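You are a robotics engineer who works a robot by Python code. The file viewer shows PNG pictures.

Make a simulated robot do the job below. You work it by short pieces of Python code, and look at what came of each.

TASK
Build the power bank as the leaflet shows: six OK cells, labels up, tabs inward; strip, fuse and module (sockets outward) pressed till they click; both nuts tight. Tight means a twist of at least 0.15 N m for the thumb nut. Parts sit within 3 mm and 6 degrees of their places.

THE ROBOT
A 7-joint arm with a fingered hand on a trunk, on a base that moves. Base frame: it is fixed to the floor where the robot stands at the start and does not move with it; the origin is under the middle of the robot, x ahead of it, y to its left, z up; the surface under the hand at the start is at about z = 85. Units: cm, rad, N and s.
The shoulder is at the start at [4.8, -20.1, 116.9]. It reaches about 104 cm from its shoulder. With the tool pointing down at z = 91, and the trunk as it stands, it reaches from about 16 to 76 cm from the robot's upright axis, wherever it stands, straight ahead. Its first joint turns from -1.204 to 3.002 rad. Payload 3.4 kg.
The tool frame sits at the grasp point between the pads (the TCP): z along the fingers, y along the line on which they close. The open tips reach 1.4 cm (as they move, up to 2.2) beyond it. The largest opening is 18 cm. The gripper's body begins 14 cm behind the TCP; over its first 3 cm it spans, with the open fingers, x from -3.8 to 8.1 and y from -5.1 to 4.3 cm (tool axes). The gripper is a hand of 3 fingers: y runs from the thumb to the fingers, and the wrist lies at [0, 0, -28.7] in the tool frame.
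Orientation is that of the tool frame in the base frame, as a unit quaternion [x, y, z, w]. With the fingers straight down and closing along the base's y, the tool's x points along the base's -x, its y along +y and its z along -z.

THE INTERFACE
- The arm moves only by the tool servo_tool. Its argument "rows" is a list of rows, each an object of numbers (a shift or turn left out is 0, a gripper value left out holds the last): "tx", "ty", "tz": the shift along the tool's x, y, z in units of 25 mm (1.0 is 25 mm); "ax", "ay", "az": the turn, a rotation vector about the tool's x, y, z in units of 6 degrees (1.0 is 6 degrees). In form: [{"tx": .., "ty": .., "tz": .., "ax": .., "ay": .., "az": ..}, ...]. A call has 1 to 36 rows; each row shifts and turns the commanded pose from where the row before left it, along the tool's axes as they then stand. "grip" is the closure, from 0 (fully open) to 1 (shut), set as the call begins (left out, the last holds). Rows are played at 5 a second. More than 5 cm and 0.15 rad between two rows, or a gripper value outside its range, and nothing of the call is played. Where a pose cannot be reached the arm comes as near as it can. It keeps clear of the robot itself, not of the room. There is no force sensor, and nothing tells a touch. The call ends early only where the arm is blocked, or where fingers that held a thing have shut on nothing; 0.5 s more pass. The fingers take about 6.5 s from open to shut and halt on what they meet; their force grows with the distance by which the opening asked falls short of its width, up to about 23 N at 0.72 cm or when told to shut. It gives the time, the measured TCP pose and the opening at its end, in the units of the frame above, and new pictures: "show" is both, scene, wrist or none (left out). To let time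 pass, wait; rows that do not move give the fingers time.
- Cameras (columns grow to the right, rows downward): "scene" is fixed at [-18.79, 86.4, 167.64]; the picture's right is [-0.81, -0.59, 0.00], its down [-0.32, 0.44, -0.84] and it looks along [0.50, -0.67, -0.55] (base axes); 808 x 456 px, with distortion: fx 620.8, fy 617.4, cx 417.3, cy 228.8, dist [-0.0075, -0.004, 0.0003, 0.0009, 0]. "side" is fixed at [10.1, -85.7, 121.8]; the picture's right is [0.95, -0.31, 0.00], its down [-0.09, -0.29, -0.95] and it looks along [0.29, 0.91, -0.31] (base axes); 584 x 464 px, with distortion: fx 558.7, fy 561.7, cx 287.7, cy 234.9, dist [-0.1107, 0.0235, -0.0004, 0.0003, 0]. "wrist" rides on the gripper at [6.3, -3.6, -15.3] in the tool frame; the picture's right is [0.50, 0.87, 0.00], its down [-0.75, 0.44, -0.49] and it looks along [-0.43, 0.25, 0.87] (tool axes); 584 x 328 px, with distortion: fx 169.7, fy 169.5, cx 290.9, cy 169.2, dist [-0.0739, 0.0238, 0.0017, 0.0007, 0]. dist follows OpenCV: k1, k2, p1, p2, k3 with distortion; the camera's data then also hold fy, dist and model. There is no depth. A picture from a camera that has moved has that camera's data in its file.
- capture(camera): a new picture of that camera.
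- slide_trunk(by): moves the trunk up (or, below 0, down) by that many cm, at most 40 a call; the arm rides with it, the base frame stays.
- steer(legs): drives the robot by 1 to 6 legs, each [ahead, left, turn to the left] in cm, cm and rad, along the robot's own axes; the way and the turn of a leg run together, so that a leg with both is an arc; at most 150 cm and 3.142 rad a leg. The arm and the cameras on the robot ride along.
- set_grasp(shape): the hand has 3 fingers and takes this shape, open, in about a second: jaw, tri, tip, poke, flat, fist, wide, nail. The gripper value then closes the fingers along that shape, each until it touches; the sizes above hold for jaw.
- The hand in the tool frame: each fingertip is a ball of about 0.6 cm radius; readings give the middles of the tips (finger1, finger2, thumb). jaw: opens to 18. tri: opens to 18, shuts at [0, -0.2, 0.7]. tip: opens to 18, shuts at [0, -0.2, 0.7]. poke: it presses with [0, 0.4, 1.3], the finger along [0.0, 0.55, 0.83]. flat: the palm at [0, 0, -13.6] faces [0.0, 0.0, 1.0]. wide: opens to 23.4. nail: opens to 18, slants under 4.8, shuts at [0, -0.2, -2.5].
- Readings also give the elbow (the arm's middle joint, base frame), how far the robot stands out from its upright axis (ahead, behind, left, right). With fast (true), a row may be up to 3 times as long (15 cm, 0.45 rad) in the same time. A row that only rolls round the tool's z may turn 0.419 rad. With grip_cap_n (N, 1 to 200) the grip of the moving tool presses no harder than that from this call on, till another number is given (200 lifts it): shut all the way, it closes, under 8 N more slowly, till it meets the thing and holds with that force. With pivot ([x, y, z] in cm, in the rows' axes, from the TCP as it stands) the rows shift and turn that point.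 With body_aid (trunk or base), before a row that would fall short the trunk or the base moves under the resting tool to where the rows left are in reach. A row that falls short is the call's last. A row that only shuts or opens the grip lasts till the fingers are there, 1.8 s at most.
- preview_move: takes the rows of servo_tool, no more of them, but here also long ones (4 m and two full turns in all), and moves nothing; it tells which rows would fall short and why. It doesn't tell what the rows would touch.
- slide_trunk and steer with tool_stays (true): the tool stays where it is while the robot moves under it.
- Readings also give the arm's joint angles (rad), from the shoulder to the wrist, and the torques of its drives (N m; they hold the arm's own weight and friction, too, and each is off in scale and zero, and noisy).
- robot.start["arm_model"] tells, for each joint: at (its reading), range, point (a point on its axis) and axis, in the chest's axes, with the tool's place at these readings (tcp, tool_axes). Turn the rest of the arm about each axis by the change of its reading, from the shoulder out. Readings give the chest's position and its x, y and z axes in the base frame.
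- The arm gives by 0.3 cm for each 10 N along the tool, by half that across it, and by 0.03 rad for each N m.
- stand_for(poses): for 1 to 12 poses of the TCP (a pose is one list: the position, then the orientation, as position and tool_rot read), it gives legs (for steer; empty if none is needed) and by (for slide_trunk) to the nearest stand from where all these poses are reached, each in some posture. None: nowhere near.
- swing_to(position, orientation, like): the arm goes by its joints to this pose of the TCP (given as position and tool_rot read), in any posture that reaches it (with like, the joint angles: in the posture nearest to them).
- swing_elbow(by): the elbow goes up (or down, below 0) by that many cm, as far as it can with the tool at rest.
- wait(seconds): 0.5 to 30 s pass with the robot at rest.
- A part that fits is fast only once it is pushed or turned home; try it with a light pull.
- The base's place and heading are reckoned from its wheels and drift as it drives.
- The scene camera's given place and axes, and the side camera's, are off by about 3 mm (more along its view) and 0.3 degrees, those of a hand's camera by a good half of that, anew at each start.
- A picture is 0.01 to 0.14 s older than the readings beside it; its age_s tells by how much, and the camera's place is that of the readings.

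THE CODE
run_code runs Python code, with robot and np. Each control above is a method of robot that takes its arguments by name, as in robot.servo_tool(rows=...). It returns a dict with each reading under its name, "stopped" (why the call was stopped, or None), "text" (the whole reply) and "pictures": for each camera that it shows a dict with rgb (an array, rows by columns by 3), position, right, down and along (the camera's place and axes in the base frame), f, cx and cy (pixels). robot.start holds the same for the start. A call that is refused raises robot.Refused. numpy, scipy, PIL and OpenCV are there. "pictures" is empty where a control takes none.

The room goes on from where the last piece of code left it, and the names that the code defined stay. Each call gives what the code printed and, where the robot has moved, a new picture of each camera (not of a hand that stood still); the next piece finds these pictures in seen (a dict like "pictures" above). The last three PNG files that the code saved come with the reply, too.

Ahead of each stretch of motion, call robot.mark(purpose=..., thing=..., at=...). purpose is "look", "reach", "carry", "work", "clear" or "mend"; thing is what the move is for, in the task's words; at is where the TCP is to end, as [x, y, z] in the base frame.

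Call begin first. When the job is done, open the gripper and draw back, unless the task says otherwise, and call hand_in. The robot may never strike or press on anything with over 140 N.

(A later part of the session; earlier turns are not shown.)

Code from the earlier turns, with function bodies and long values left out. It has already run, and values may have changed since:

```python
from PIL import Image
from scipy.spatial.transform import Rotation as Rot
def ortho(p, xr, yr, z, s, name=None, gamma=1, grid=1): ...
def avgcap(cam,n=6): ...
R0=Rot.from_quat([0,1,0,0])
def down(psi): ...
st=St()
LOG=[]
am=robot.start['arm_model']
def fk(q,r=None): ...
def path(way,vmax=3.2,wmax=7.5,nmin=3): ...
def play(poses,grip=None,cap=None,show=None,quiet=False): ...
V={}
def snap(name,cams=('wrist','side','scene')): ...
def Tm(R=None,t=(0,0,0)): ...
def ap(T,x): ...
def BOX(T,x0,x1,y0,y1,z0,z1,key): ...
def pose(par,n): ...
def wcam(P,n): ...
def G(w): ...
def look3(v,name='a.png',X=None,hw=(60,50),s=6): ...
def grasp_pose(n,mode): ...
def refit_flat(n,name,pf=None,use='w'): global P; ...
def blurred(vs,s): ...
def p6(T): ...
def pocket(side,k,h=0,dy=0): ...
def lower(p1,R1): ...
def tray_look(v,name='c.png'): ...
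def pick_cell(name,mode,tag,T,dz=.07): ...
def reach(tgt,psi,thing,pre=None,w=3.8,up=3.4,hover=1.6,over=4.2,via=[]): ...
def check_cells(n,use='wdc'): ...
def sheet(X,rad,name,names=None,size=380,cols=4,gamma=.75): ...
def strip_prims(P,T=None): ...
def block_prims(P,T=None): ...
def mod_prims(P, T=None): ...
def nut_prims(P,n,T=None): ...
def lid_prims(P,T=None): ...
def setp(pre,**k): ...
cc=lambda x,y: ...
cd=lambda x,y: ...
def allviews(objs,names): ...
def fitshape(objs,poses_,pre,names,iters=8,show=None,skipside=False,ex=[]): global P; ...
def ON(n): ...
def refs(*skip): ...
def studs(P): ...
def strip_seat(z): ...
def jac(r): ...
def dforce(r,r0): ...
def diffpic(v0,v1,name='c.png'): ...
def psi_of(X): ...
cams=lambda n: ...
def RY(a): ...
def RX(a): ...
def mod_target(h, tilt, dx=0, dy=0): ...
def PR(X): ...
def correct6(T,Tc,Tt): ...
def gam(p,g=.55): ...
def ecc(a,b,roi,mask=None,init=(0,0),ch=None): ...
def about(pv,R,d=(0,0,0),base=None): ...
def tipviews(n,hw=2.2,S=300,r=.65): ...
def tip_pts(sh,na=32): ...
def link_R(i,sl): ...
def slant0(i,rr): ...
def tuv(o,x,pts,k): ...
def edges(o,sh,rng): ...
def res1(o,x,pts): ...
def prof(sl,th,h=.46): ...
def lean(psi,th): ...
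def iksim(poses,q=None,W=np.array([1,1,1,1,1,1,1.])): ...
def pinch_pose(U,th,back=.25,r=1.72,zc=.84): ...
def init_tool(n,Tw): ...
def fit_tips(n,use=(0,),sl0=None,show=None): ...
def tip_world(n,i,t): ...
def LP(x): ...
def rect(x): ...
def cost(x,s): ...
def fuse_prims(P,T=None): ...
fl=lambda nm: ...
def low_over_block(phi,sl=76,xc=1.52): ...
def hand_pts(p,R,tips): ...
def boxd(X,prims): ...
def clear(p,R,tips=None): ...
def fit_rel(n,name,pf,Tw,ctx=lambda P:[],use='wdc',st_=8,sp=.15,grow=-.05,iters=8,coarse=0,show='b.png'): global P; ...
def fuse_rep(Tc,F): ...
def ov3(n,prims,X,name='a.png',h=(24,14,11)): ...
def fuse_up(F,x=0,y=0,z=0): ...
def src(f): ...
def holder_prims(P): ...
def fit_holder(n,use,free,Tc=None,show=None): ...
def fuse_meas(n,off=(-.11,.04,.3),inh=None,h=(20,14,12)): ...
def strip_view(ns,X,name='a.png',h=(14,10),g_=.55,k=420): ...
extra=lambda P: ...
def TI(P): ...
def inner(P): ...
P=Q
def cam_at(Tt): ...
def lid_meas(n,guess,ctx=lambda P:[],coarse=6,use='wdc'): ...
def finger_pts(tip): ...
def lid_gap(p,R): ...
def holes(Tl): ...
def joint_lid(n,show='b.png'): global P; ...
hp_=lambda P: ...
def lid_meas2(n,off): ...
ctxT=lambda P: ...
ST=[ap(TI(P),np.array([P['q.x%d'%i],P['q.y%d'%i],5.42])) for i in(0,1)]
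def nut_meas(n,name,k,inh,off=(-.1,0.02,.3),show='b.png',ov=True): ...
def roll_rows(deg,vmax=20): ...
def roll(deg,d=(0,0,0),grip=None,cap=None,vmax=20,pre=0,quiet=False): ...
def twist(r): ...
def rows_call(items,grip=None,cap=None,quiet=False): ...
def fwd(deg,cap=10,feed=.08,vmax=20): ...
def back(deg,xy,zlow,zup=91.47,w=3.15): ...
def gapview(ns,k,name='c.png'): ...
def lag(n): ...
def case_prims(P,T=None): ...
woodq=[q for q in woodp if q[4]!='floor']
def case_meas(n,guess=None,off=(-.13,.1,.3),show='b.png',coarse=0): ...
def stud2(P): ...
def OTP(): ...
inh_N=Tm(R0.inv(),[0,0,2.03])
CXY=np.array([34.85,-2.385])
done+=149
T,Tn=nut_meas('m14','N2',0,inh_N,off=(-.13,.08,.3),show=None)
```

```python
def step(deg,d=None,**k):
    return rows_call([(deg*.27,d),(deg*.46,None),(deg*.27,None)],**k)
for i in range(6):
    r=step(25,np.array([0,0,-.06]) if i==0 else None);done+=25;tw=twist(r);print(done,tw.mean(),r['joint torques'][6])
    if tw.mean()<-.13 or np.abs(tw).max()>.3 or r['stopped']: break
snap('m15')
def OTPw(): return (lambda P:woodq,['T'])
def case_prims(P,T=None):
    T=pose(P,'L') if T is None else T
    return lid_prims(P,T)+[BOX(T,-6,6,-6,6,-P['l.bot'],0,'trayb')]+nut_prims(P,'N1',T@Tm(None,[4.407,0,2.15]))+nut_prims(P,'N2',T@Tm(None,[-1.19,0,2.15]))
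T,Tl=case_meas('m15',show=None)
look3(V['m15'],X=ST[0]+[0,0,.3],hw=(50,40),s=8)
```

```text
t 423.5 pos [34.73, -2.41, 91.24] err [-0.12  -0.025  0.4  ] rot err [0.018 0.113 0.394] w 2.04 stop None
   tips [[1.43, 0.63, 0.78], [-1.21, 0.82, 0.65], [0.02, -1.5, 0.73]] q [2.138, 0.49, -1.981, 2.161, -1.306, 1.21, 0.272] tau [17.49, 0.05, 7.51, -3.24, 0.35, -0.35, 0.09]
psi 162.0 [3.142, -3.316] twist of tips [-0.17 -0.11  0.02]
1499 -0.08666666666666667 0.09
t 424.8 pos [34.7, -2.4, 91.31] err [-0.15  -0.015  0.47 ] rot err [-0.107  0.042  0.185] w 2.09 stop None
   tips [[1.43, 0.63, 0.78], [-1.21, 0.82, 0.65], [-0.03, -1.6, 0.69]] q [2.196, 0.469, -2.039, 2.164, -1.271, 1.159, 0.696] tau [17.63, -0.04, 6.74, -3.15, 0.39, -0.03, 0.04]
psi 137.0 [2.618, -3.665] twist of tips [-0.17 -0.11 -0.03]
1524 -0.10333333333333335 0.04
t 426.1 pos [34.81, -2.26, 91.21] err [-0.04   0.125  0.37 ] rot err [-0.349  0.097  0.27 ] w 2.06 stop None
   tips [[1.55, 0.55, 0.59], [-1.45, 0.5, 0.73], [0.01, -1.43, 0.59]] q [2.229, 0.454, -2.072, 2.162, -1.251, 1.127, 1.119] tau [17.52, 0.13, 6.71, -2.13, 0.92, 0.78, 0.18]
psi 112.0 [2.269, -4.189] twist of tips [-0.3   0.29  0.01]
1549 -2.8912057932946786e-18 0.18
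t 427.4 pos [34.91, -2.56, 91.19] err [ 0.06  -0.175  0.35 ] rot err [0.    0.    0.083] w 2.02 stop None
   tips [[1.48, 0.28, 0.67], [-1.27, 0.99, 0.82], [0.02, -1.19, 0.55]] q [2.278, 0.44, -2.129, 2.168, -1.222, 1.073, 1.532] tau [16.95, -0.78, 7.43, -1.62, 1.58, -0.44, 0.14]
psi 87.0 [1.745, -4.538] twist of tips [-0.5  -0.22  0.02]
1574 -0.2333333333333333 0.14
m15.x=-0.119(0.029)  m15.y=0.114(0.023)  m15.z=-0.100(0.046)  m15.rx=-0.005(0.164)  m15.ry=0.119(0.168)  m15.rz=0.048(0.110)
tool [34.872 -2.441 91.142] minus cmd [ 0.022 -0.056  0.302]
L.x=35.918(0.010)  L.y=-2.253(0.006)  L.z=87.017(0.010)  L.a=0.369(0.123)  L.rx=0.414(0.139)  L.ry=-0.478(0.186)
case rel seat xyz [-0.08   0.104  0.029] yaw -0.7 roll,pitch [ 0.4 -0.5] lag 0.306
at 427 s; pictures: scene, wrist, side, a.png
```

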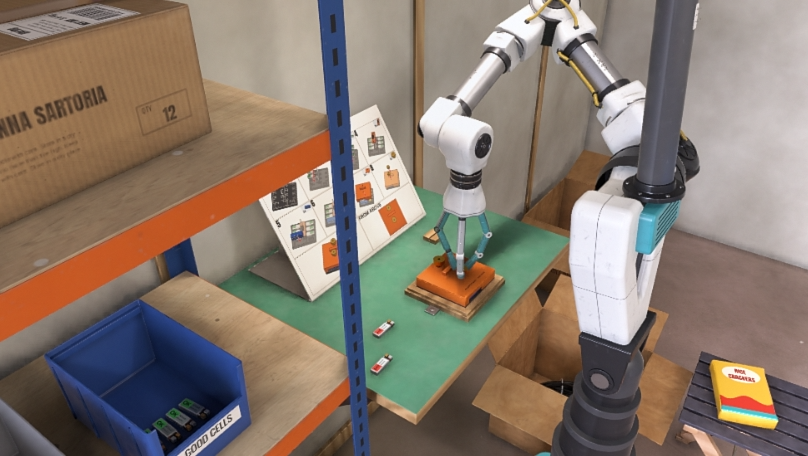

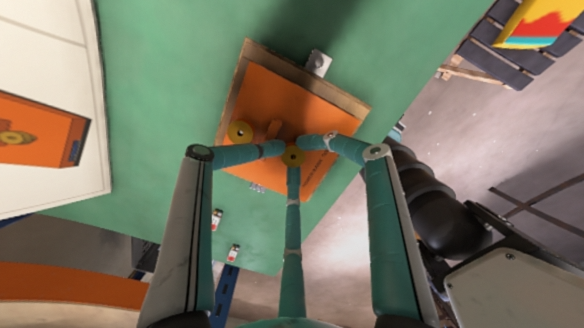

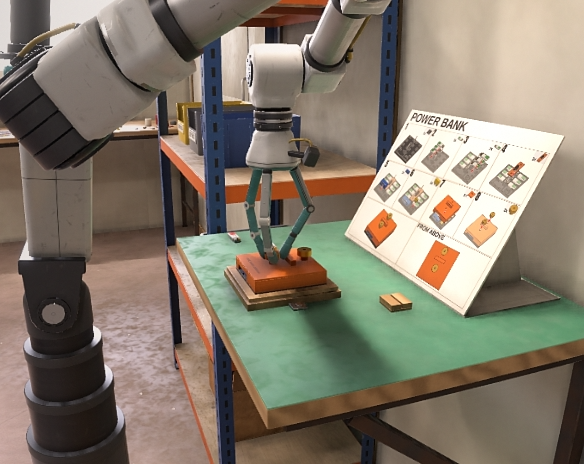

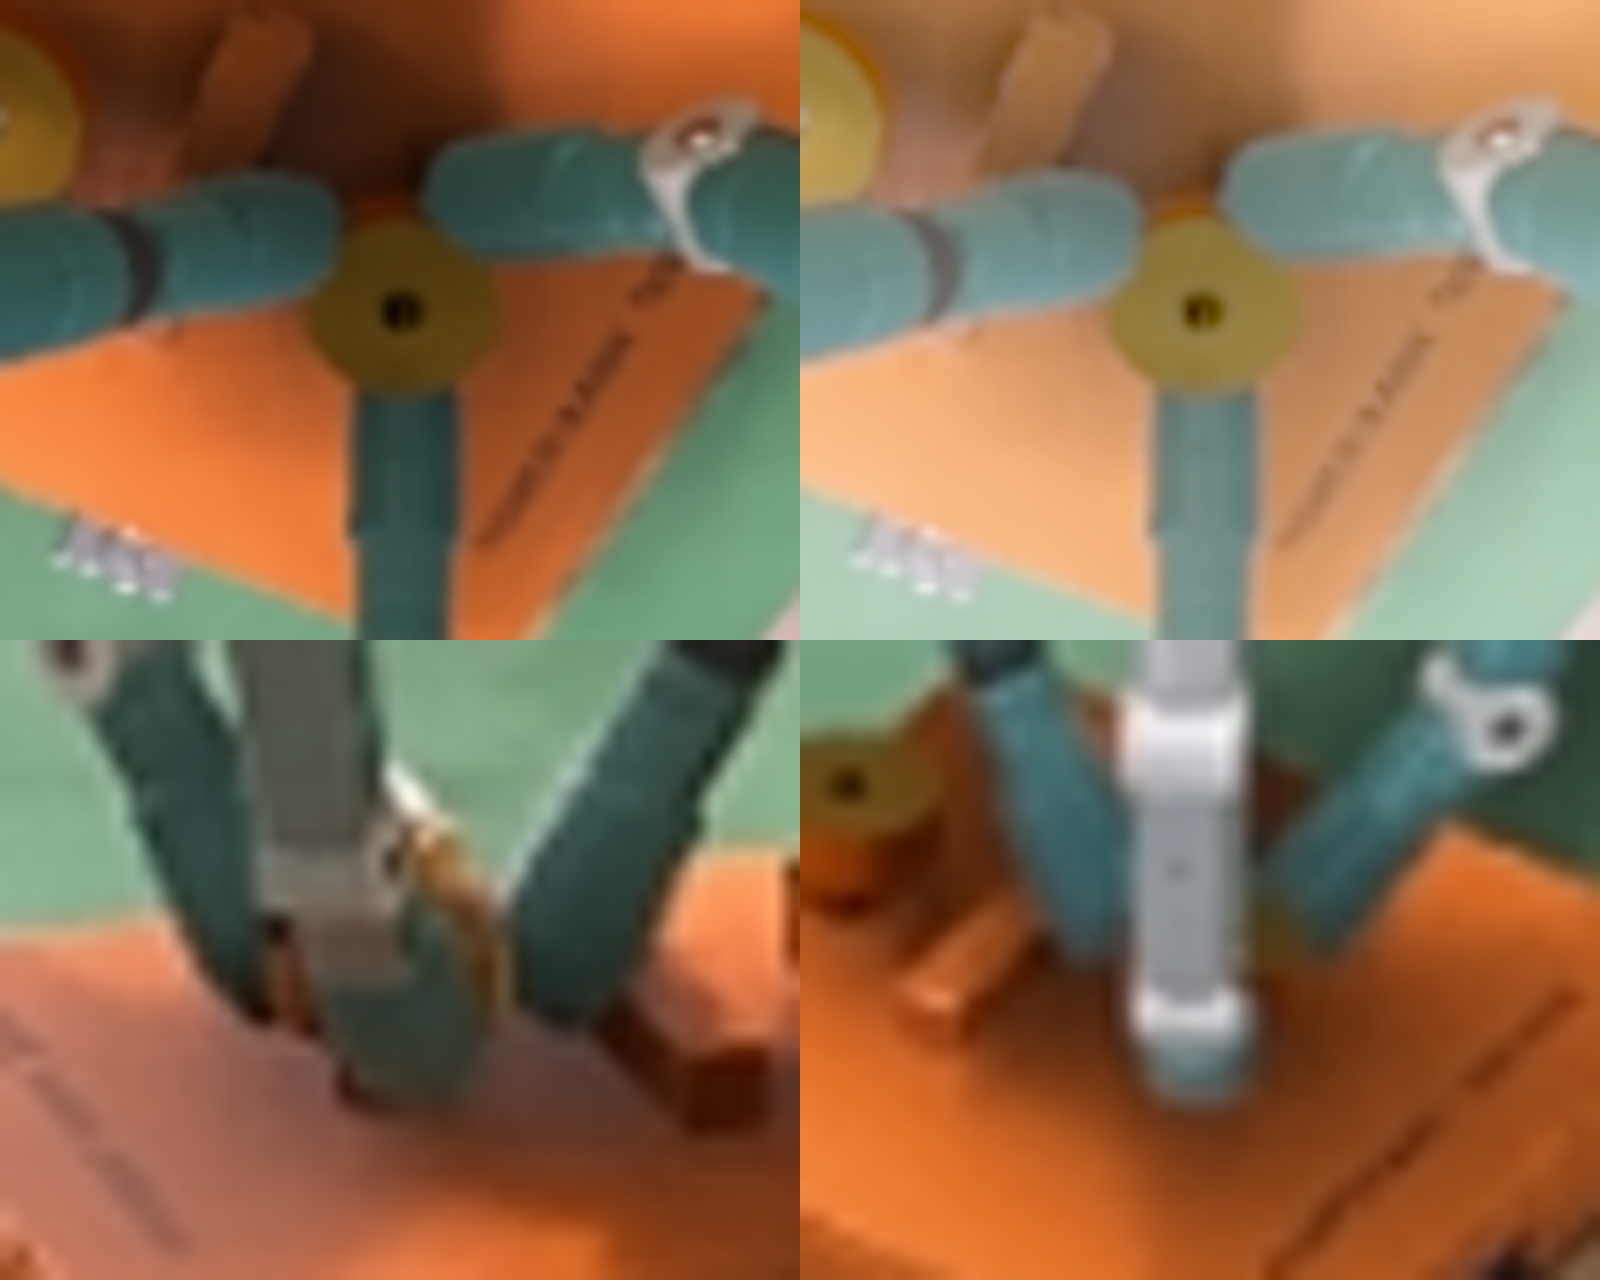

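```python
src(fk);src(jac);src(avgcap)
def nut_top(n,c,z,s=110,hw=1.5):
    im=ortho(wcam(P,n),(c[0]-hw,c[0]+hw),(c[1]-hw,c[1]+hw),z,s,grid=0).astype(np.float32)
    g=im[...,:2].mean(2);yy,xx=np.mgrid[:g.shape[0],:g.shape[1]];rr=np.hypot(yy-hw*s,xx-hw*s)/s;m=(rr>.5)&(rr<1.0)
    return np.vstack([np.clip(255*(im/255)**.6,0,255),np.clip(128+(g/g[m].mean()-1)*700,0,255)[...,None].repeat(3,2)]).astype(np.uint8)
o=[nut_top(n,ST[0]+[-.03,-.03,0],z+1.77) for n,z in(('m7',89.51),('m9',89.44),('m11',89.37),('m13',89.29),('m14',89.24))]
o2=[nut_top(n,ST[1]+[0,0,0],z+1.77) for n,z in(('m4',89.23),('m5',89.23),('m14',89.23),('m15',89.23))]+[nut_top('m1',[55.867,-26.598],P['W.z']+1.77)]
Image.fromarray(np.vstack([np.hstack(o),np.hstack(o2)])).save('a.png')
```

```text
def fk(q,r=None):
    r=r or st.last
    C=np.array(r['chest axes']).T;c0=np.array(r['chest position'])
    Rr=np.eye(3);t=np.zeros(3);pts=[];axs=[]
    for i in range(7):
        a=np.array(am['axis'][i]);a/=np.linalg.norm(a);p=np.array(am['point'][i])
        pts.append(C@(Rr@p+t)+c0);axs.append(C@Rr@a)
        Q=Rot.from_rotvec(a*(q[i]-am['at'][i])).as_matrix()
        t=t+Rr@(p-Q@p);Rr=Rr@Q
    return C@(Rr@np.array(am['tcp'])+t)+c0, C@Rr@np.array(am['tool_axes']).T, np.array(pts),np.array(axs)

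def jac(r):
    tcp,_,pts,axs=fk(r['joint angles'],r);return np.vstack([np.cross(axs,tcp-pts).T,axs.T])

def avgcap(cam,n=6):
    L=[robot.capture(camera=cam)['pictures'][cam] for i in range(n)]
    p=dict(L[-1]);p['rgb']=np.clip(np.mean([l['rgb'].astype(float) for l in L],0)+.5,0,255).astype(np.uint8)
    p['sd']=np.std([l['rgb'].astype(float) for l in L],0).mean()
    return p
at 427 s; pictures: a.png
```

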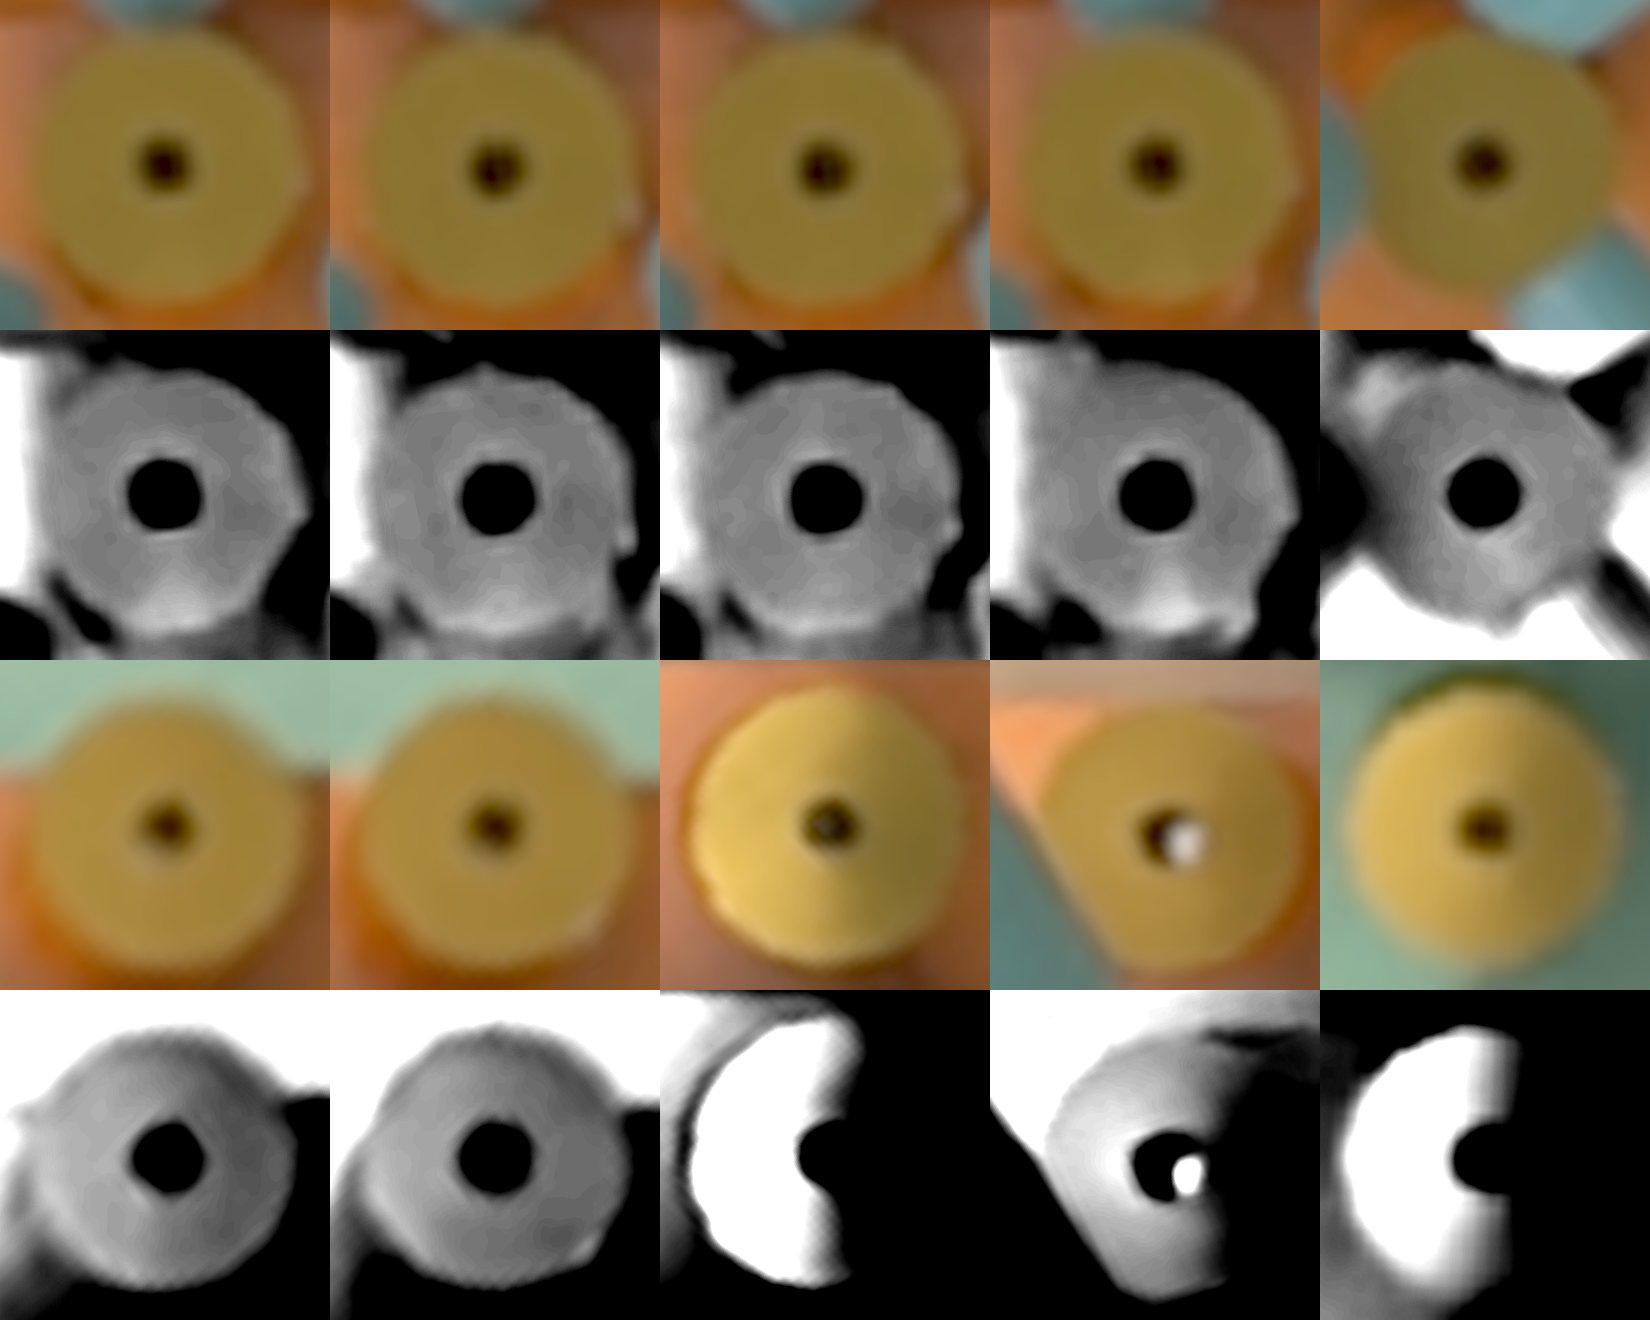

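```python
Q_=np.array([l[3]['joint angles'] for l in LOG]);TQ=np.array([l[3]['joint torques'] for l in LOG]);tilt=np.array([np.degrees(np.arccos(np.clip(-l[1].as_matrix()[2,2],-1,1))) for l in LOG])
dq=np.diff(Q_[:,6],prepend=Q_[0,6]);N=len(LOG)
bad=[i for i in range(N) if np.abs(twist(LOG[i][3])).max()>.28 and i>130]+[N-4,N-3]
ok=np.array([i not in bad for i in range(N)])&(tilt<1.5)
for nm,m in(('CW just now',dq>.2),('CCW just now',dq<-.2),('still',np.abs(dq)<.003),('tiny +',(dq>=.003)&(dq<.2)),('tiny -',(dq<=-.003)&(dq>-.2))):
    v=TQ[m&ok,6];print(nm,len(v),v.mean().round(3),v.std().round(3))
# gravity model for the other joints
def regress(r):
    q=r['joint angles'];C=np.array(r['chest axes']).T;tcp,Rm,pts,axs=fk(q,r);Rr=np.eye(3);Y=np.zeros((7,21))
    for i in range(7):
        a=np.array(am['axis'][i]);Rr=Rr@Rot.from_rotvec(a/np.linalg.norm(a)*(q[i]-am['at'][i])).as_matrix()
        for k in range(3):
            v=C@Rr[:,k]
            for j in range(i+1): Y[j,3*i+k]=axs[j]@np.cross(v,[0,0,1.])
    return np.hstack([Y,np.eye(7)])
YY=np.array([regress(l[3]) for l in LOG]);sd=np.array([.6,.6,.45,.35,.15,.12,.045]);wt=np.ones(N)
for it in range(8):
    A=(YY/sd[None,:,None]*wt[:,None,None]).reshape(-1,28);b=(TQ/sd*wt[:,None]).ravel();th=np.linalg.lstsq(A,b,rcond=1e-5)[0]
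    RES=TQ-YY@th;e=((RES/sd)**2).mean(1);wt=1/(1+(e/2.5)**2)**.5
print('resid sd',RES[e<2.5].std(0),(e<2.5).sum(),N,'zero7',th[-1])
def wrench(r,c=None,tau=None):
    """force (N) and clockwise twist (N m) that the hand exerts, about the point c"""
    tcp,_,pts,axs=fk(r['joint angles'],r);c=tcp+[0,0,-.7] if c is None else tcp+c
    J=np.c_[np.cross(axs,c-pts)/100,-axs[:,2]];res=(np.array(r['joint torques']) if tau is None else tau)-regress(r)@th
    return np.linalg.lstsq(J/sd[:,None],res/sd,rcond=None)[0]
for i in range(N-45,N):
    r=LOG[i][3];print(i,round(r['time_s']),round(psi_of(LOG[i][1])),r['grip_width'],twist(r),np.hypot(*np.array(r['fingertips'])[:,:2].T).round(2),wrench(r).round(2))
```

```text
CW just now 22 -0.004 0.051
CCW just now 22 -0.037 0.047
still 38 -0.044 0.049
tiny + 26 -0.035 0.06
tiny - 20 -0.044 0.052
resid sd [0.584 0.454 0.408 0.323 0.133 0.103 0.053] 120 164 zero7 -0.035367194098079376
119 282 91 1.15 [ 0.39 -0.39  0.04] [0.79 0.83 1.13] [-0.21  0.09 -0.97  0.06]
120 283 91 1.15 [ 0.39 -0.39  0.04] [0.79 0.83 1.13] [-0.22 -0.01 -0.16 -0.01]
121 285 91 1.15 [ 0.39 -0.39  0.04] [0.79 0.83 1.13] [ 0.05 -0.06 -0.55 -0.09]
122 286 91 1.16 [ 0.39 -0.39  0.04] [0.79 0.83 1.13] [-0.05  1.35 -4.6   0.02]
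123 288 91 2.9 [ 0.03  0.11 -0.01] [2.21 2.06 2.03] [ 0.08  0.75 -4.7  -0.03]
124 289 91 2.63 [-0.    0.04 -0.01] [2.02 2.05 2.03] [-0.09 -0.19  2.38 -0.02]
125 292 150 3.69 [-0.01 -0.02  0.  ] [2.54 2.61 2.48] [ 0.15  0.19 -0.23  0.07]
126 294 150 3.69 [-0.01 -0.02  0.  ] [2.54 2.61 2.48] [-0.07  0.27  0.17  0.02]
127 295 150 2.07 [ 0.08 -0.14 -0.05] [1.46 1.65 1.53] [ 0.07 -0.03  0.94  0.01]
128 300 277 2.03 [ 0.03 -0.03  0.03] [1.52 1.63 1.62] [-0.43  0.05  0.29 -0.13]
129 302 277 2.04 [ 0.03 -0.03  0.03] [1.52 1.63 1.62] [-0.69  0.07 -0.07  0.04]
130 303 277 2.04 [ 0.03 -0.03  0.03] [1.52 1.63 1.62] [ 0.54  0.28 -2.3  -0.08]
131 307 37 2.07 [ 0.03 -0.01  0.03] [1.52 1.63 1.62] [ 2.79 -0.88 -0.87  0.08]
132 308 352 2.08 [ 0.03 -0.01  0.03] [1.52 1.63 1.62] [ 1.84 -0.87 -2.33  0.1 ]
133 310 352 3.16 [ 0.06 -0.04  0.04] [2.17 2.19 2.22] [-0.19 -0.12  0.92 -0.02]
134 314 332 3.19 [ 0.06 -0.04  0.04] [2.17 2.19 2.22] [ 0.02 -0.22 -0.02 -0.02]
135 320 352 2.13 [ 0.1  -0.05  0.  ] [1.53 1.63 1.57] [ 2.34 -1.21  2.07  0.02]
136 326 332 3.12 [0.02 0.04 0.03] [2.22 2.18 2.11] [-0.32  0.07 -0.35 -0.03]
137 331 352 1.97 [-0.01 -0.16 -0.03] [1.72 1.6  1.5 ] [0.2  0.39 1.63 0.1 ]
138 337 332 3.09 [ 0.04  0.01 -0.07] [2.23 2.14 2.21] [-0.24  0.09 -0.9  -0.02]
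139 340 157 1.98 [0.11 0.09 0.03] [1.64 1.61 1.59] [-0.59 -1.33  1.52  0.04]
140 343 352 2.03 [0.13 0.02 0.03] [1.66 1.61 1.59] [ 0.26  0.68 -0.37  0.03]
141 348 332 3.07 [ 0.01  0.02 -0.03] [2.16 2.23 2.13] [-0.23  0.16  0.9  -0.04]
142 352 157 2.13 [-0.08 -0.01  0.06] [1.5  1.46 1.52] [ 2.49 -1.01  1.21  0.06]
143 355 352 1.81 [-0.37 -0.81 -0.01] [0.58 1.78 1.26] [ 6.28 -2.1  -3.8   0.18]
144 356 4 3.32 [ 0.24 -0.12 -0.01] [2.18 2.21 2.19] [-2.19  0.64 -1.73  0.01]
145 359 4 3.28 [-0.01 -0.   -0.01] [2.36 2.31 2.19] [-0.44 -0.35  1.76 -0.05]
146 364 148 3.74 [ 0.03 -0.02 -0.05] [2.61 2.35 2.5 ] [-0.26  0.38  0.92 -0.03]
147 365 148 3.74 [ 0.03 -0.02 -0.05] [2.61 2.35 2.5 ] [ 0.41 -0.19 -0.25 -0.08]
148 367 148 2.22 [-0.03 -0.14  0.04] [1.46 1.63 1.53] [ 0.03 -0.05  0.8   0.07]
149 372 277 2.16 [ 0.05 -0.14  0.04] [1.51 1.63 1.53] [-0.34 -0.07 -0.42 -0.  ]
150 374 277 2.22 [-0.04  0.02  0.04] [1.47 1.56 1.53] [-0.45  0.88 -0.69  0.03]
151 379 350 2.08 [-0.04 -0.03  0.03] [1.47 1.61 1.57] [ 1.2   1.74 -3.36 -0.01]
152 385 336 3.33 [-0.07 -0.07 -0.05] [2.17 2.05 2.19] [-0.43  0.08  1.44  0.05]
153 390 350 2.23 [-0.02  0.06 -0.06] [1.68 1.61 1.69] [ 0.19 -0.24  0.89  0.02]
154 396 336 3.19 [ 0.03 -0.06  0.06] [2.23 2.18 2.19] [ 0.13 -0.66 -1.43  0.01]
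155 402 350 2.11 [ 0.03 -0.07  0.02] [1.62 1.59 1.63] [-1.02  0.92 -0.98  0.04]
156 408 336 3.09 [-0.02  0.04  0.01] [2.25 2.02 2.15] [ 0.21 -0.2  -0.34  0.06]
157 413 350 2.18 [ 0.15 -0.01 -0.02] [1.7  1.53 1.63] [ 0.44  0.54  1.19 -0.02]
158 419 336 3.06 [0.01 0.07 0.08] [2.18 1.99 2.22] [ 0.54 -0.43 -1.1  -0.02]
159 422 187 2.0 [ 0.   -0.11  0.04] [1.64 1.46 1.52] [ 0.74 -0.2   0.84  0.07]
160 424 162 2.04 [-0.17 -0.11  0.02] [1.56 1.46 1.5 ] [ 1.35  0.67 -1.76  0.13]
161 425 137 2.09 [-0.17 -0.11 -0.03] [1.56 1.46 1.6 ] [ 1.12 -0.43 -1.58  0.08]
162 426 112 2.06 [-0.3   0.29  0.01] [1.64 1.53 1.43] [-0.85 -2.98  0.89  0.21]
163 427 87 2.02 [-0.5  -0.22  0.02] [1.51 1.61 1.19] [-2.94  1.28 -0.04  0.17]
at 427 s; pictures: none, as the robot has not moved
```

```python
def gauge(n=6,show=True):
    L=[st.last]+[robot.wait(seconds=.5) for i in range(n)];st.last=L[-1]
    W=np.array([wrench(r) for r in L]);t7=np.array([r['joint torques'][6]+.037 for r in L])
    if show:
        for r,w in zip(L,W): print(w.round(2),twist(r),np.hypot(*np.array(r['fingertips'])[:,:2].T).round(2),np.array(r['fingertips'])[:,2])
    print('mean twist %.3f +- %.3f'%(t7.mean(),.05/len(L)**.5),'force',W[:,:3].mean(0).round(1));return t7.mean()
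gauge(6)
```

```text
[-2.94  1.28 -0.04  0.17] [-0.5  -0.22  0.02] [1.51 1.61 1.19] [0.67 0.82 0.55]
[-2.35  1.6  -0.9   0.21] [-0.36 -0.16  0.01] [1.56 1.75 1.36] [0.67 0.73 0.61]
[-1.7   1.5  -0.02  0.23] [-0.36 -0.05  0.01] [1.56 1.63 1.36] [0.67 0.75 0.61]
[-1.81  1.62 -0.51  0.21] [-0.36 -0.05  0.01] [1.56 1.63 1.36] [0.67 0.75 0.61]
[-2.06  1.74 -0.92  0.23] [-0.36 -0.05  0.01] [1.56 1.63 1.36] [0.67 0.75 0.61]
[-2.01  1.37 -0.88  0.24] [-0.36 -0.05  0.01] [1.56 1.63 1.36] [0.67 0.75 0.61]
[-1.73  1.72 -0.09  0.25] [-0.36 -0.05  0.01] [1.56 1.63 1.36] [0.67 0.75 0.61]
mean twist 0.224 +- 0.019 force [-2.1  1.5 -0.5]
at 430 s; pictures: scene, wrist, side
```

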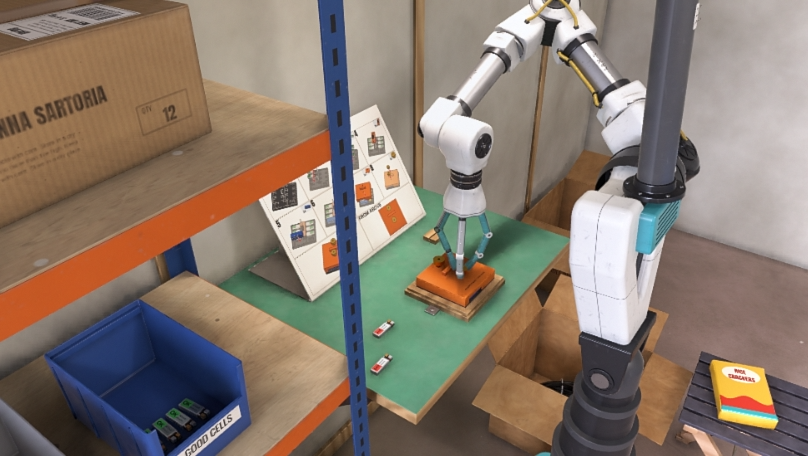

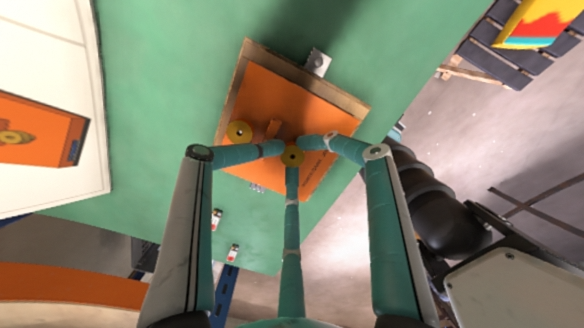

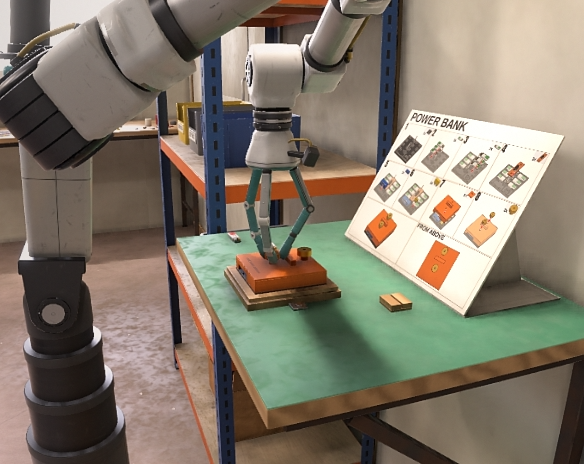

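```python
r=rows_call([(0,np.array([0,0,-.06])),(2,np.array([0,0,-.06])),(4,None),(4,None),(2,None)],grip=1,cap=14);done+=12
gauge(2);snap('m16')
T,Tl=case_meas('m16',show=None)
look3(V['m16'],X=ST[0]+[0,0,.3],hw=(50,40),s=8)
```

```text
t 431.9 pos [34.87, -2.5, 91.26] err [ 0.02  -0.115  0.54 ] rot err [-0.161  0.021  0.619] w 2.04 stop None
   tips [[1.4, 0.39, 0.67], [-1.39, 0.86, 0.75], [0.01, -1.36, 0.61]] q [2.295, 0.424, -2.149, 2.166, -1.208, 1.056, 1.726] tau [16.54, -0.33, 7.32, -2.85, 1.3, -0.88, 0.3]
psi 75.0 [1.571, -4.712] twist of tips [-0.36 -0.05  0.01]
[-1.32  2.67 -1.56  0.34] [-0.36 -0.05  0.01] [1.45 1.63 1.36] [0.67 0.75 0.61]
[-1.24  2.49 -2.76  0.33] [-0.36 -0.06  0.01] [1.45 1.62 1.36] [0.67 0.74 0.61]
[-0.64  2.41 -1.89  0.28] [-0.36 -0.06  0.01] [1.45 1.62 1.36] [0.67 0.74 0.61]
mean twist 0.314 +- 0.029 force [-1.1  2.5 -2.1]
m16.x=-0.081(0.028)  m16.y=0.070(0.018)  m16.z=-0.048(0.040)  m16.rx=0.114(0.097)  m16.ry=-0.005(0.179)  m16.rz=-0.034(0.063)
tool [34.778 -2.422 91.121] minus cmd [-0.072 -0.037  0.401]
L.x=35.929(0.010)  L.y=-2.239(0.007)  L.z=87.028(0.010)  L.a=0.083(0.123)  L.rx=0.014(0.148)  L.ry=-0.463(0.173)
case rel seat xyz [-0.068  0.117  0.039] yaw -1.0 roll,pitch [ 0.  -0.5] lag 0.733
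at 433 s; pictures: scene, wrist, side, a.png
```

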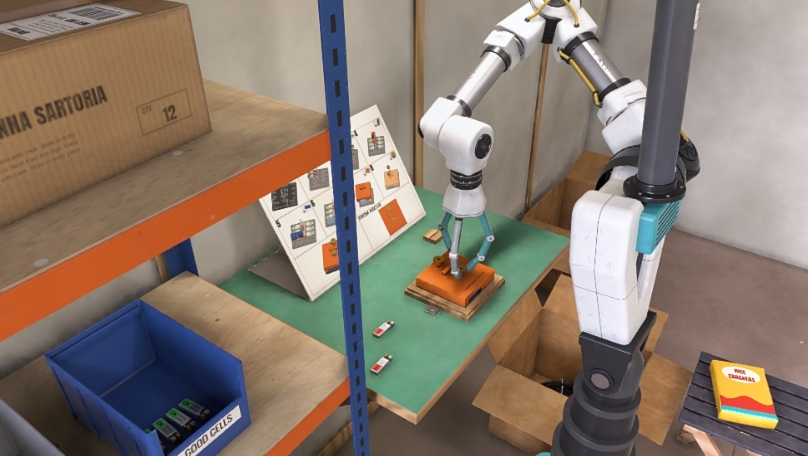

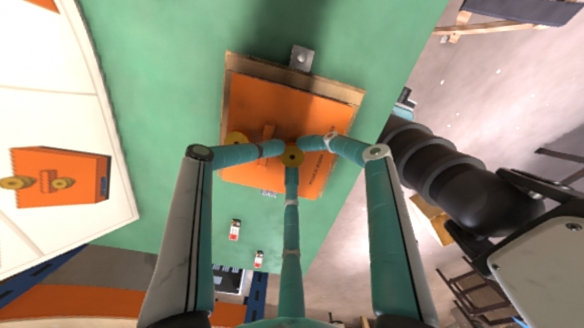

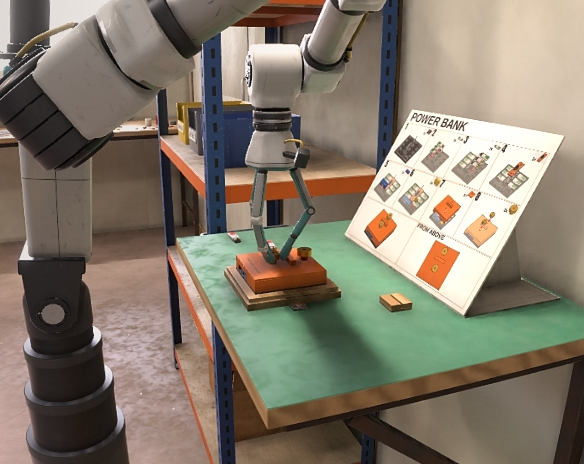

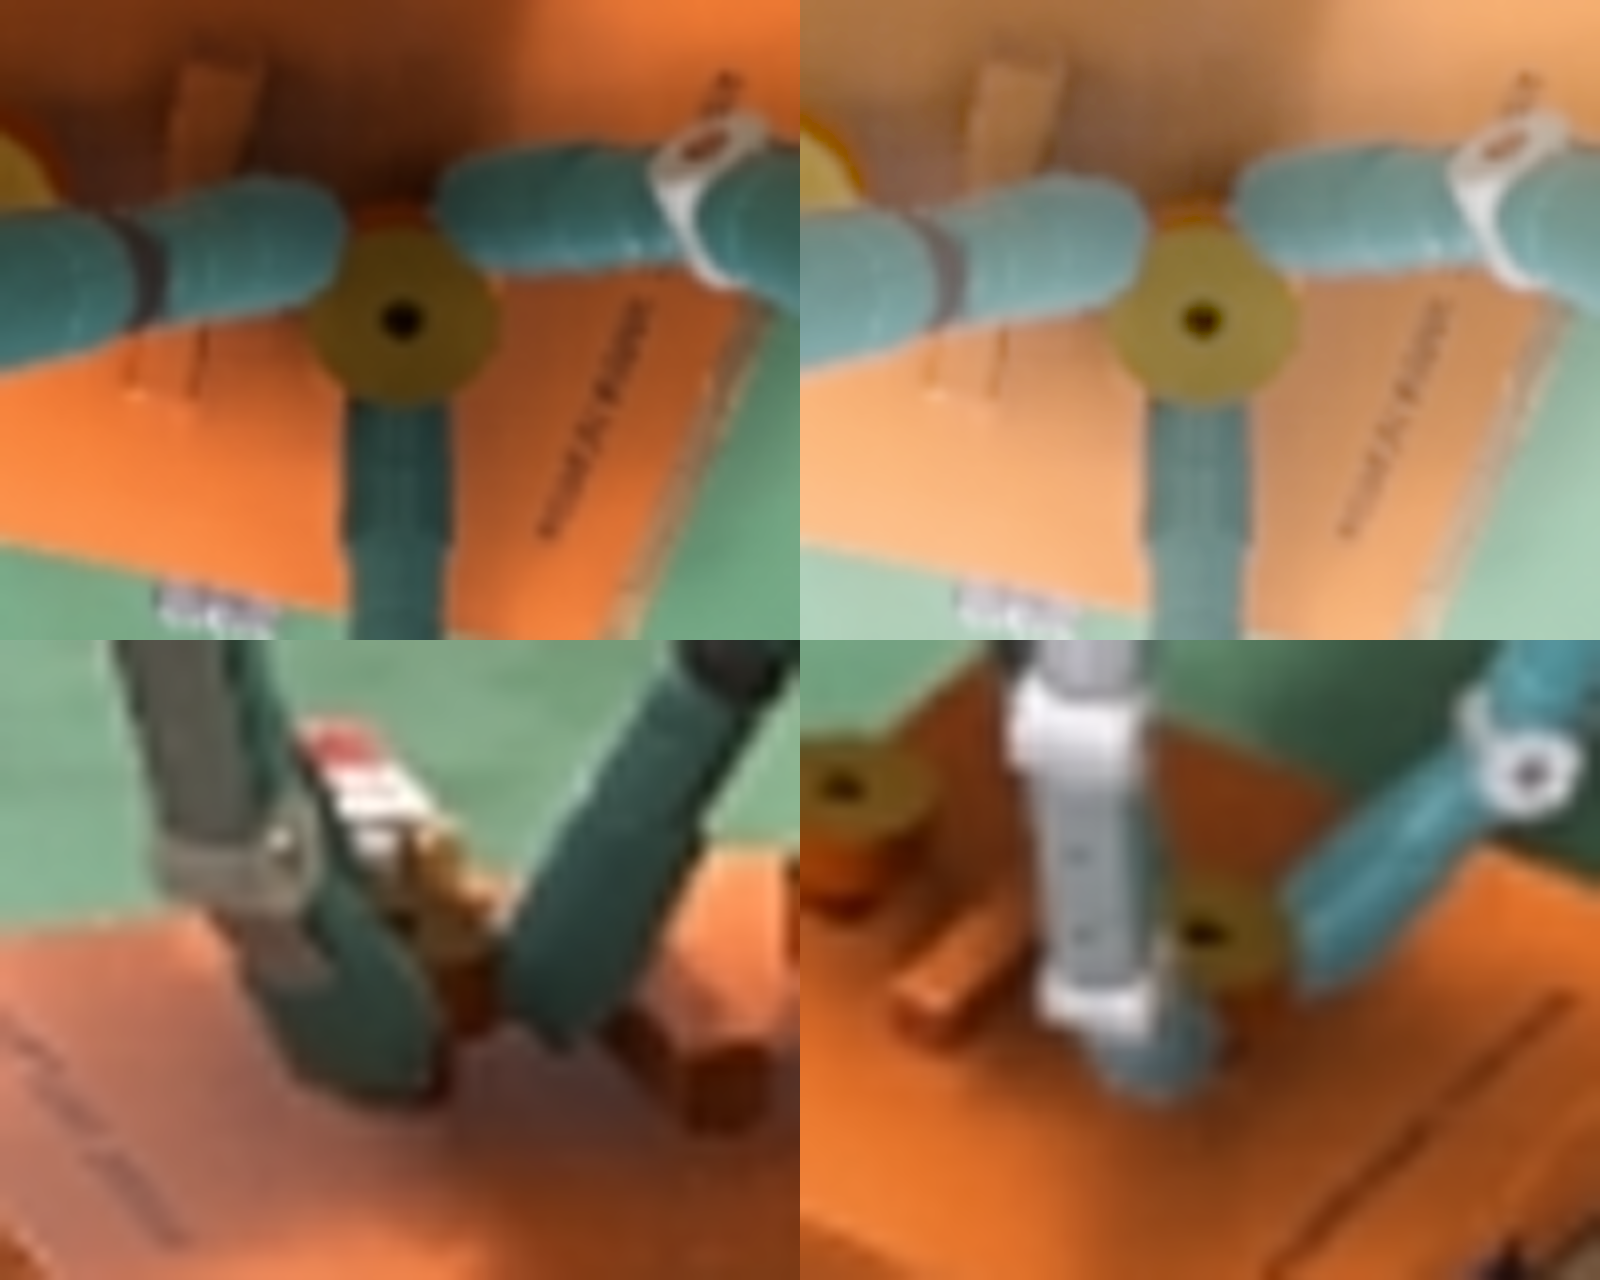

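```python
LS=Tl.copy();ST[1]=ap(LS,np.array([4.407,0,3.3]));ST[0]=ap(LS,np.array([-1.19,0,3.3]));print(ST)
LIDP=lid_prims(P,LS)+nut_prims(P,'N2',LS@Tm(None,[-1.19,0,2.15]))
def stud2(P): return []
robot.mark(purpose='clear',thing='thumb nut',at=np.round(st.p+[0,0,2.3],2).tolist())
Z=lambda z:np.array([0,0,z])
rows_call([(-1,Z(.08)),(-1,Z(.08)),(0,Z(.15)),(0,Z(.25))],grip=G(3.15),cap=15)
assert st.last['grip_width']>2.7
p0=st.p.copy();R1=down(118);p1=np.r_[ST[1][:2]-[-.12,.08],89.23+2.02-.3]
robot.mark(purpose='reach',thing='thumb nut',at=np.round(p1+[-.12,.08,.3],2).tolist())
pp=path([(np.r_[p0[:2],92.75],down(84)),(np.r_[(p0[:2]+p1[:2])/2,93.2],down(100)),(np.r_[p1[:2],92.75],down(115)),(p1,R1)],vmax=.95)
play(pp);snap('t1')
T,Tn=nut_meas('t1','N1',1,inh_N,off=(-.12,.08,.3),show=None);print(wrench(st.last))
```

```text
[array([34.713, -2.242, 90.318]), array([40.31 , -2.234, 90.363])]
t 434.3 pos [34.83, -2.44, 91.67] err [-0.02  -0.055  0.39 ] rot err [-0.161  0.018 -0.235] w 3.11 stop None
   tips [[1.95, 0.94, 0.64], [-1.83, 1.12, 0.71], [-0.02, -2.16, 0.68]] q [2.299, 0.431, -2.138, 2.166, -1.199, 1.066, 1.7] tau [17.56, -0.14, 7.69, -3.3, 0.69, -0.04, -0.08]
psi 77.0 [1.571, -4.712] twist of tips [-0.16 -0.05 -0.02]
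t 437.7 pos [40.41, -2.25, 91.4] err [-0.02   0.064  0.45 ] rot err [-0.137  0.216 -0.006] w 3.18 stop None
   tips [[1.94, 1.07, 0.77], [-1.8, 0.97, 0.76], [-0.03, -2.19, 0.69]] q [2.182, 0.471, -2.073, 2.012, -1.236, 1.176, 0.867] tau [18.19, -0.38, 7.49, -1.97, 1.08, 0.01, -0.09]
t1.x=-0.179(0.013)  t1.y=0.137(0.014)  t1.z=-0.097(0.018)  t1.rx=-0.088(0.107)  t1.ry=-0.092(0.097)  t1.rz=-0.001(0.055)
tool [40.326 -2.239 91.252] minus cmd [-0.104  0.075  0.302]
by grasp: bottom-stud [ 0.018 -0.012 -1.142] top [ 0.016 -0.006  0.628] tool axis [-0.001  0.003  1.   ]
N1.x=40.293(0.049)  N1.y=-2.185(0.042)  N1.z=89.231(0.034)  N1.a=-0.000(0.499)  N1.rx=-0.365(1.407)  N1.ry=-0.428(1.655)
fit: bottom-stud [-0.016  0.049 -1.133] top [-0.029  0.06   0.637] in hand [-0.07   0.001  2.021]
[-1.649 -0.167 -1.089 -0.052]
at 438 s; pictures: scene, wrist, side, a.png
```

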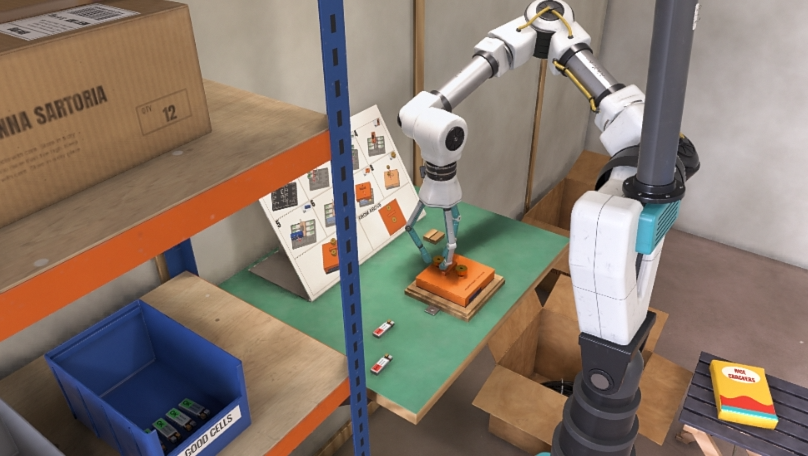

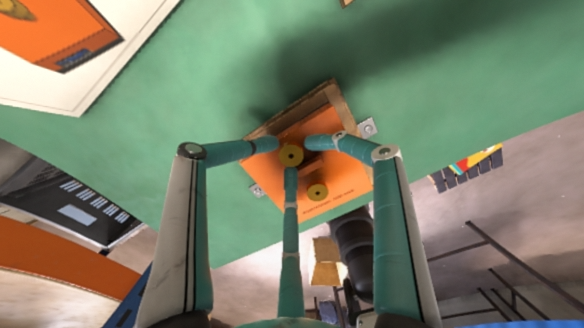

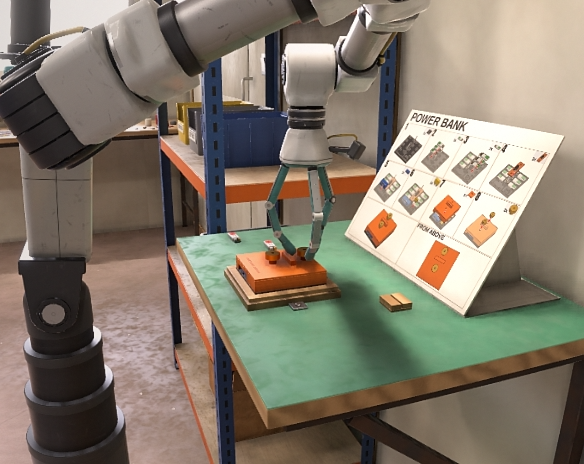

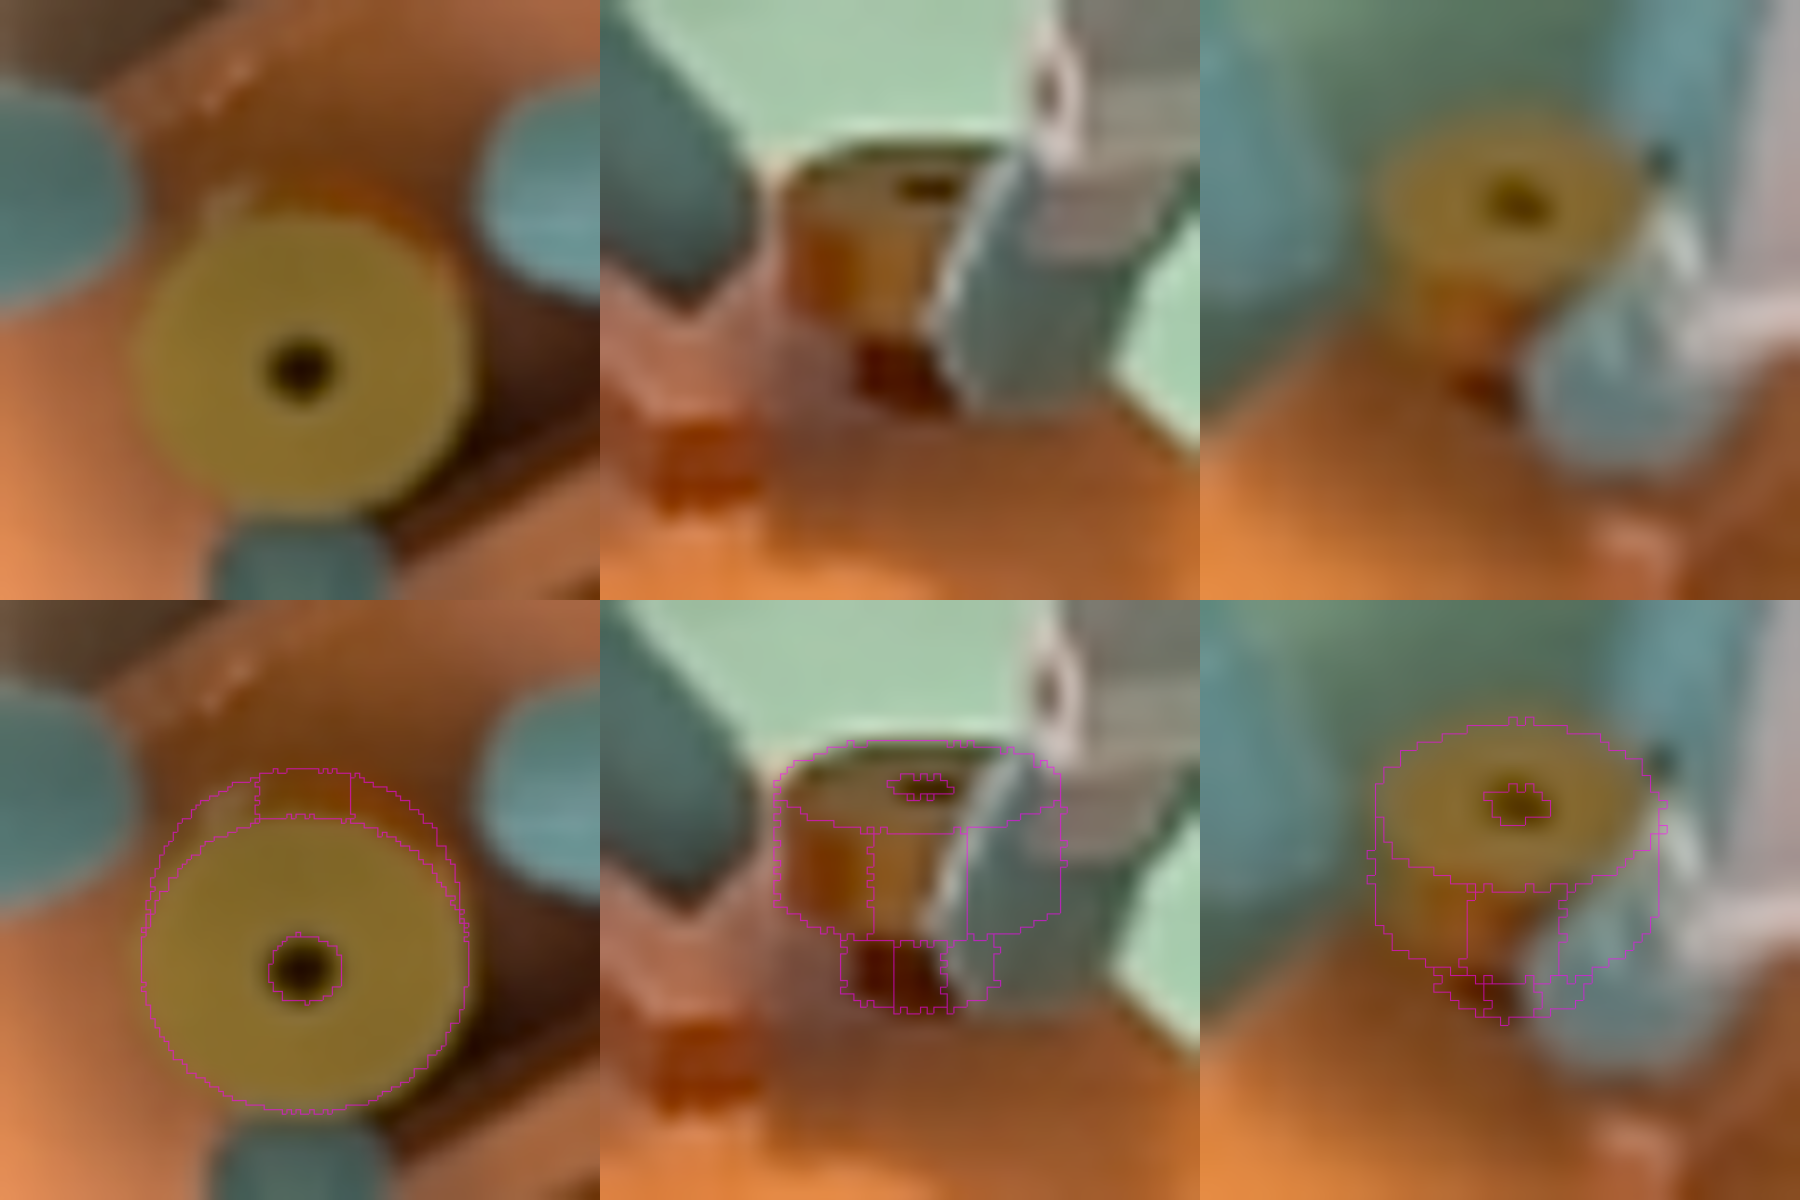

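```python
robot.mark(purpose='work',thing='thumb nut',at=np.round(T[:3,3],2).tolist())
r=rows_call([(0,None),(0,np.array([-.04,.02,-.08])),(2,Z(-.08)),(4,None),(4,None),(4,None),(2,None)],grip=1,cap=14)
gauge(1);snap('t2')
T,Tl=case_meas('t2',show=None)
look3(V['t2'],X=ST[1]+[0,0,.3],hw=(50,40),s=8)
```

```text
t 440.4 pos [40.23, -2.2, 91.09] err [-0.16   0.094  0.3  ] rot err [-0.106  0.233  0.34 ] w 2.26 stop None
   tips [[1.35, 0.5, 0.63], [-1.24, 0.99, 0.56], [0.07, -1.47, 0.56]] q [2.201, 0.457, -2.101, 2.014, -1.225, 1.15, 1.136] tau [18.24, -0.74, 7.96, -2.38, 1.04, -0.46, 0.01]
psi 102.0 [2.094, -4.189] twist of tips [-0.24 -0.24  0.07]
[-1.06  1.38 -1.35  0.04] [-0.24 -0.24  0.07] [1.44 1.59 1.47] [0.63 0.56 0.56]
[-1.46  1.84 -2.68  0.08] [-0.26 -0.24  0.07] [1.41 1.59 1.47] [0.6  0.56 0.56]
mean twist 0.067 +- 0.035 force [-1.3  1.6 -2. ]
t2.x=-0.290(0.015)  t2.y=0.145(0.023)  t2.z=-0.160(0.047)  t2.rx=0.065(0.149)  t2.ry=0.094(0.123)  t2.rz=0.044(0.098)
tool [40.095 -2.311 90.815] minus cmd [-0.295 -0.017  0.025]
L.x=35.883(0.009)  L.y=-2.357(0.011)  L.z=87.045(0.009)  L.a=0.546(0.144)  L.rx=-0.454(0.145)  L.ry=-0.150(0.151)
case rel seat xyz [-0.117  0.     0.056] yaw -0.5 roll,pitch [-0.5 -0.2] lag 0.714
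at 441 s; pictures: scene, wrist, side, a.png
```

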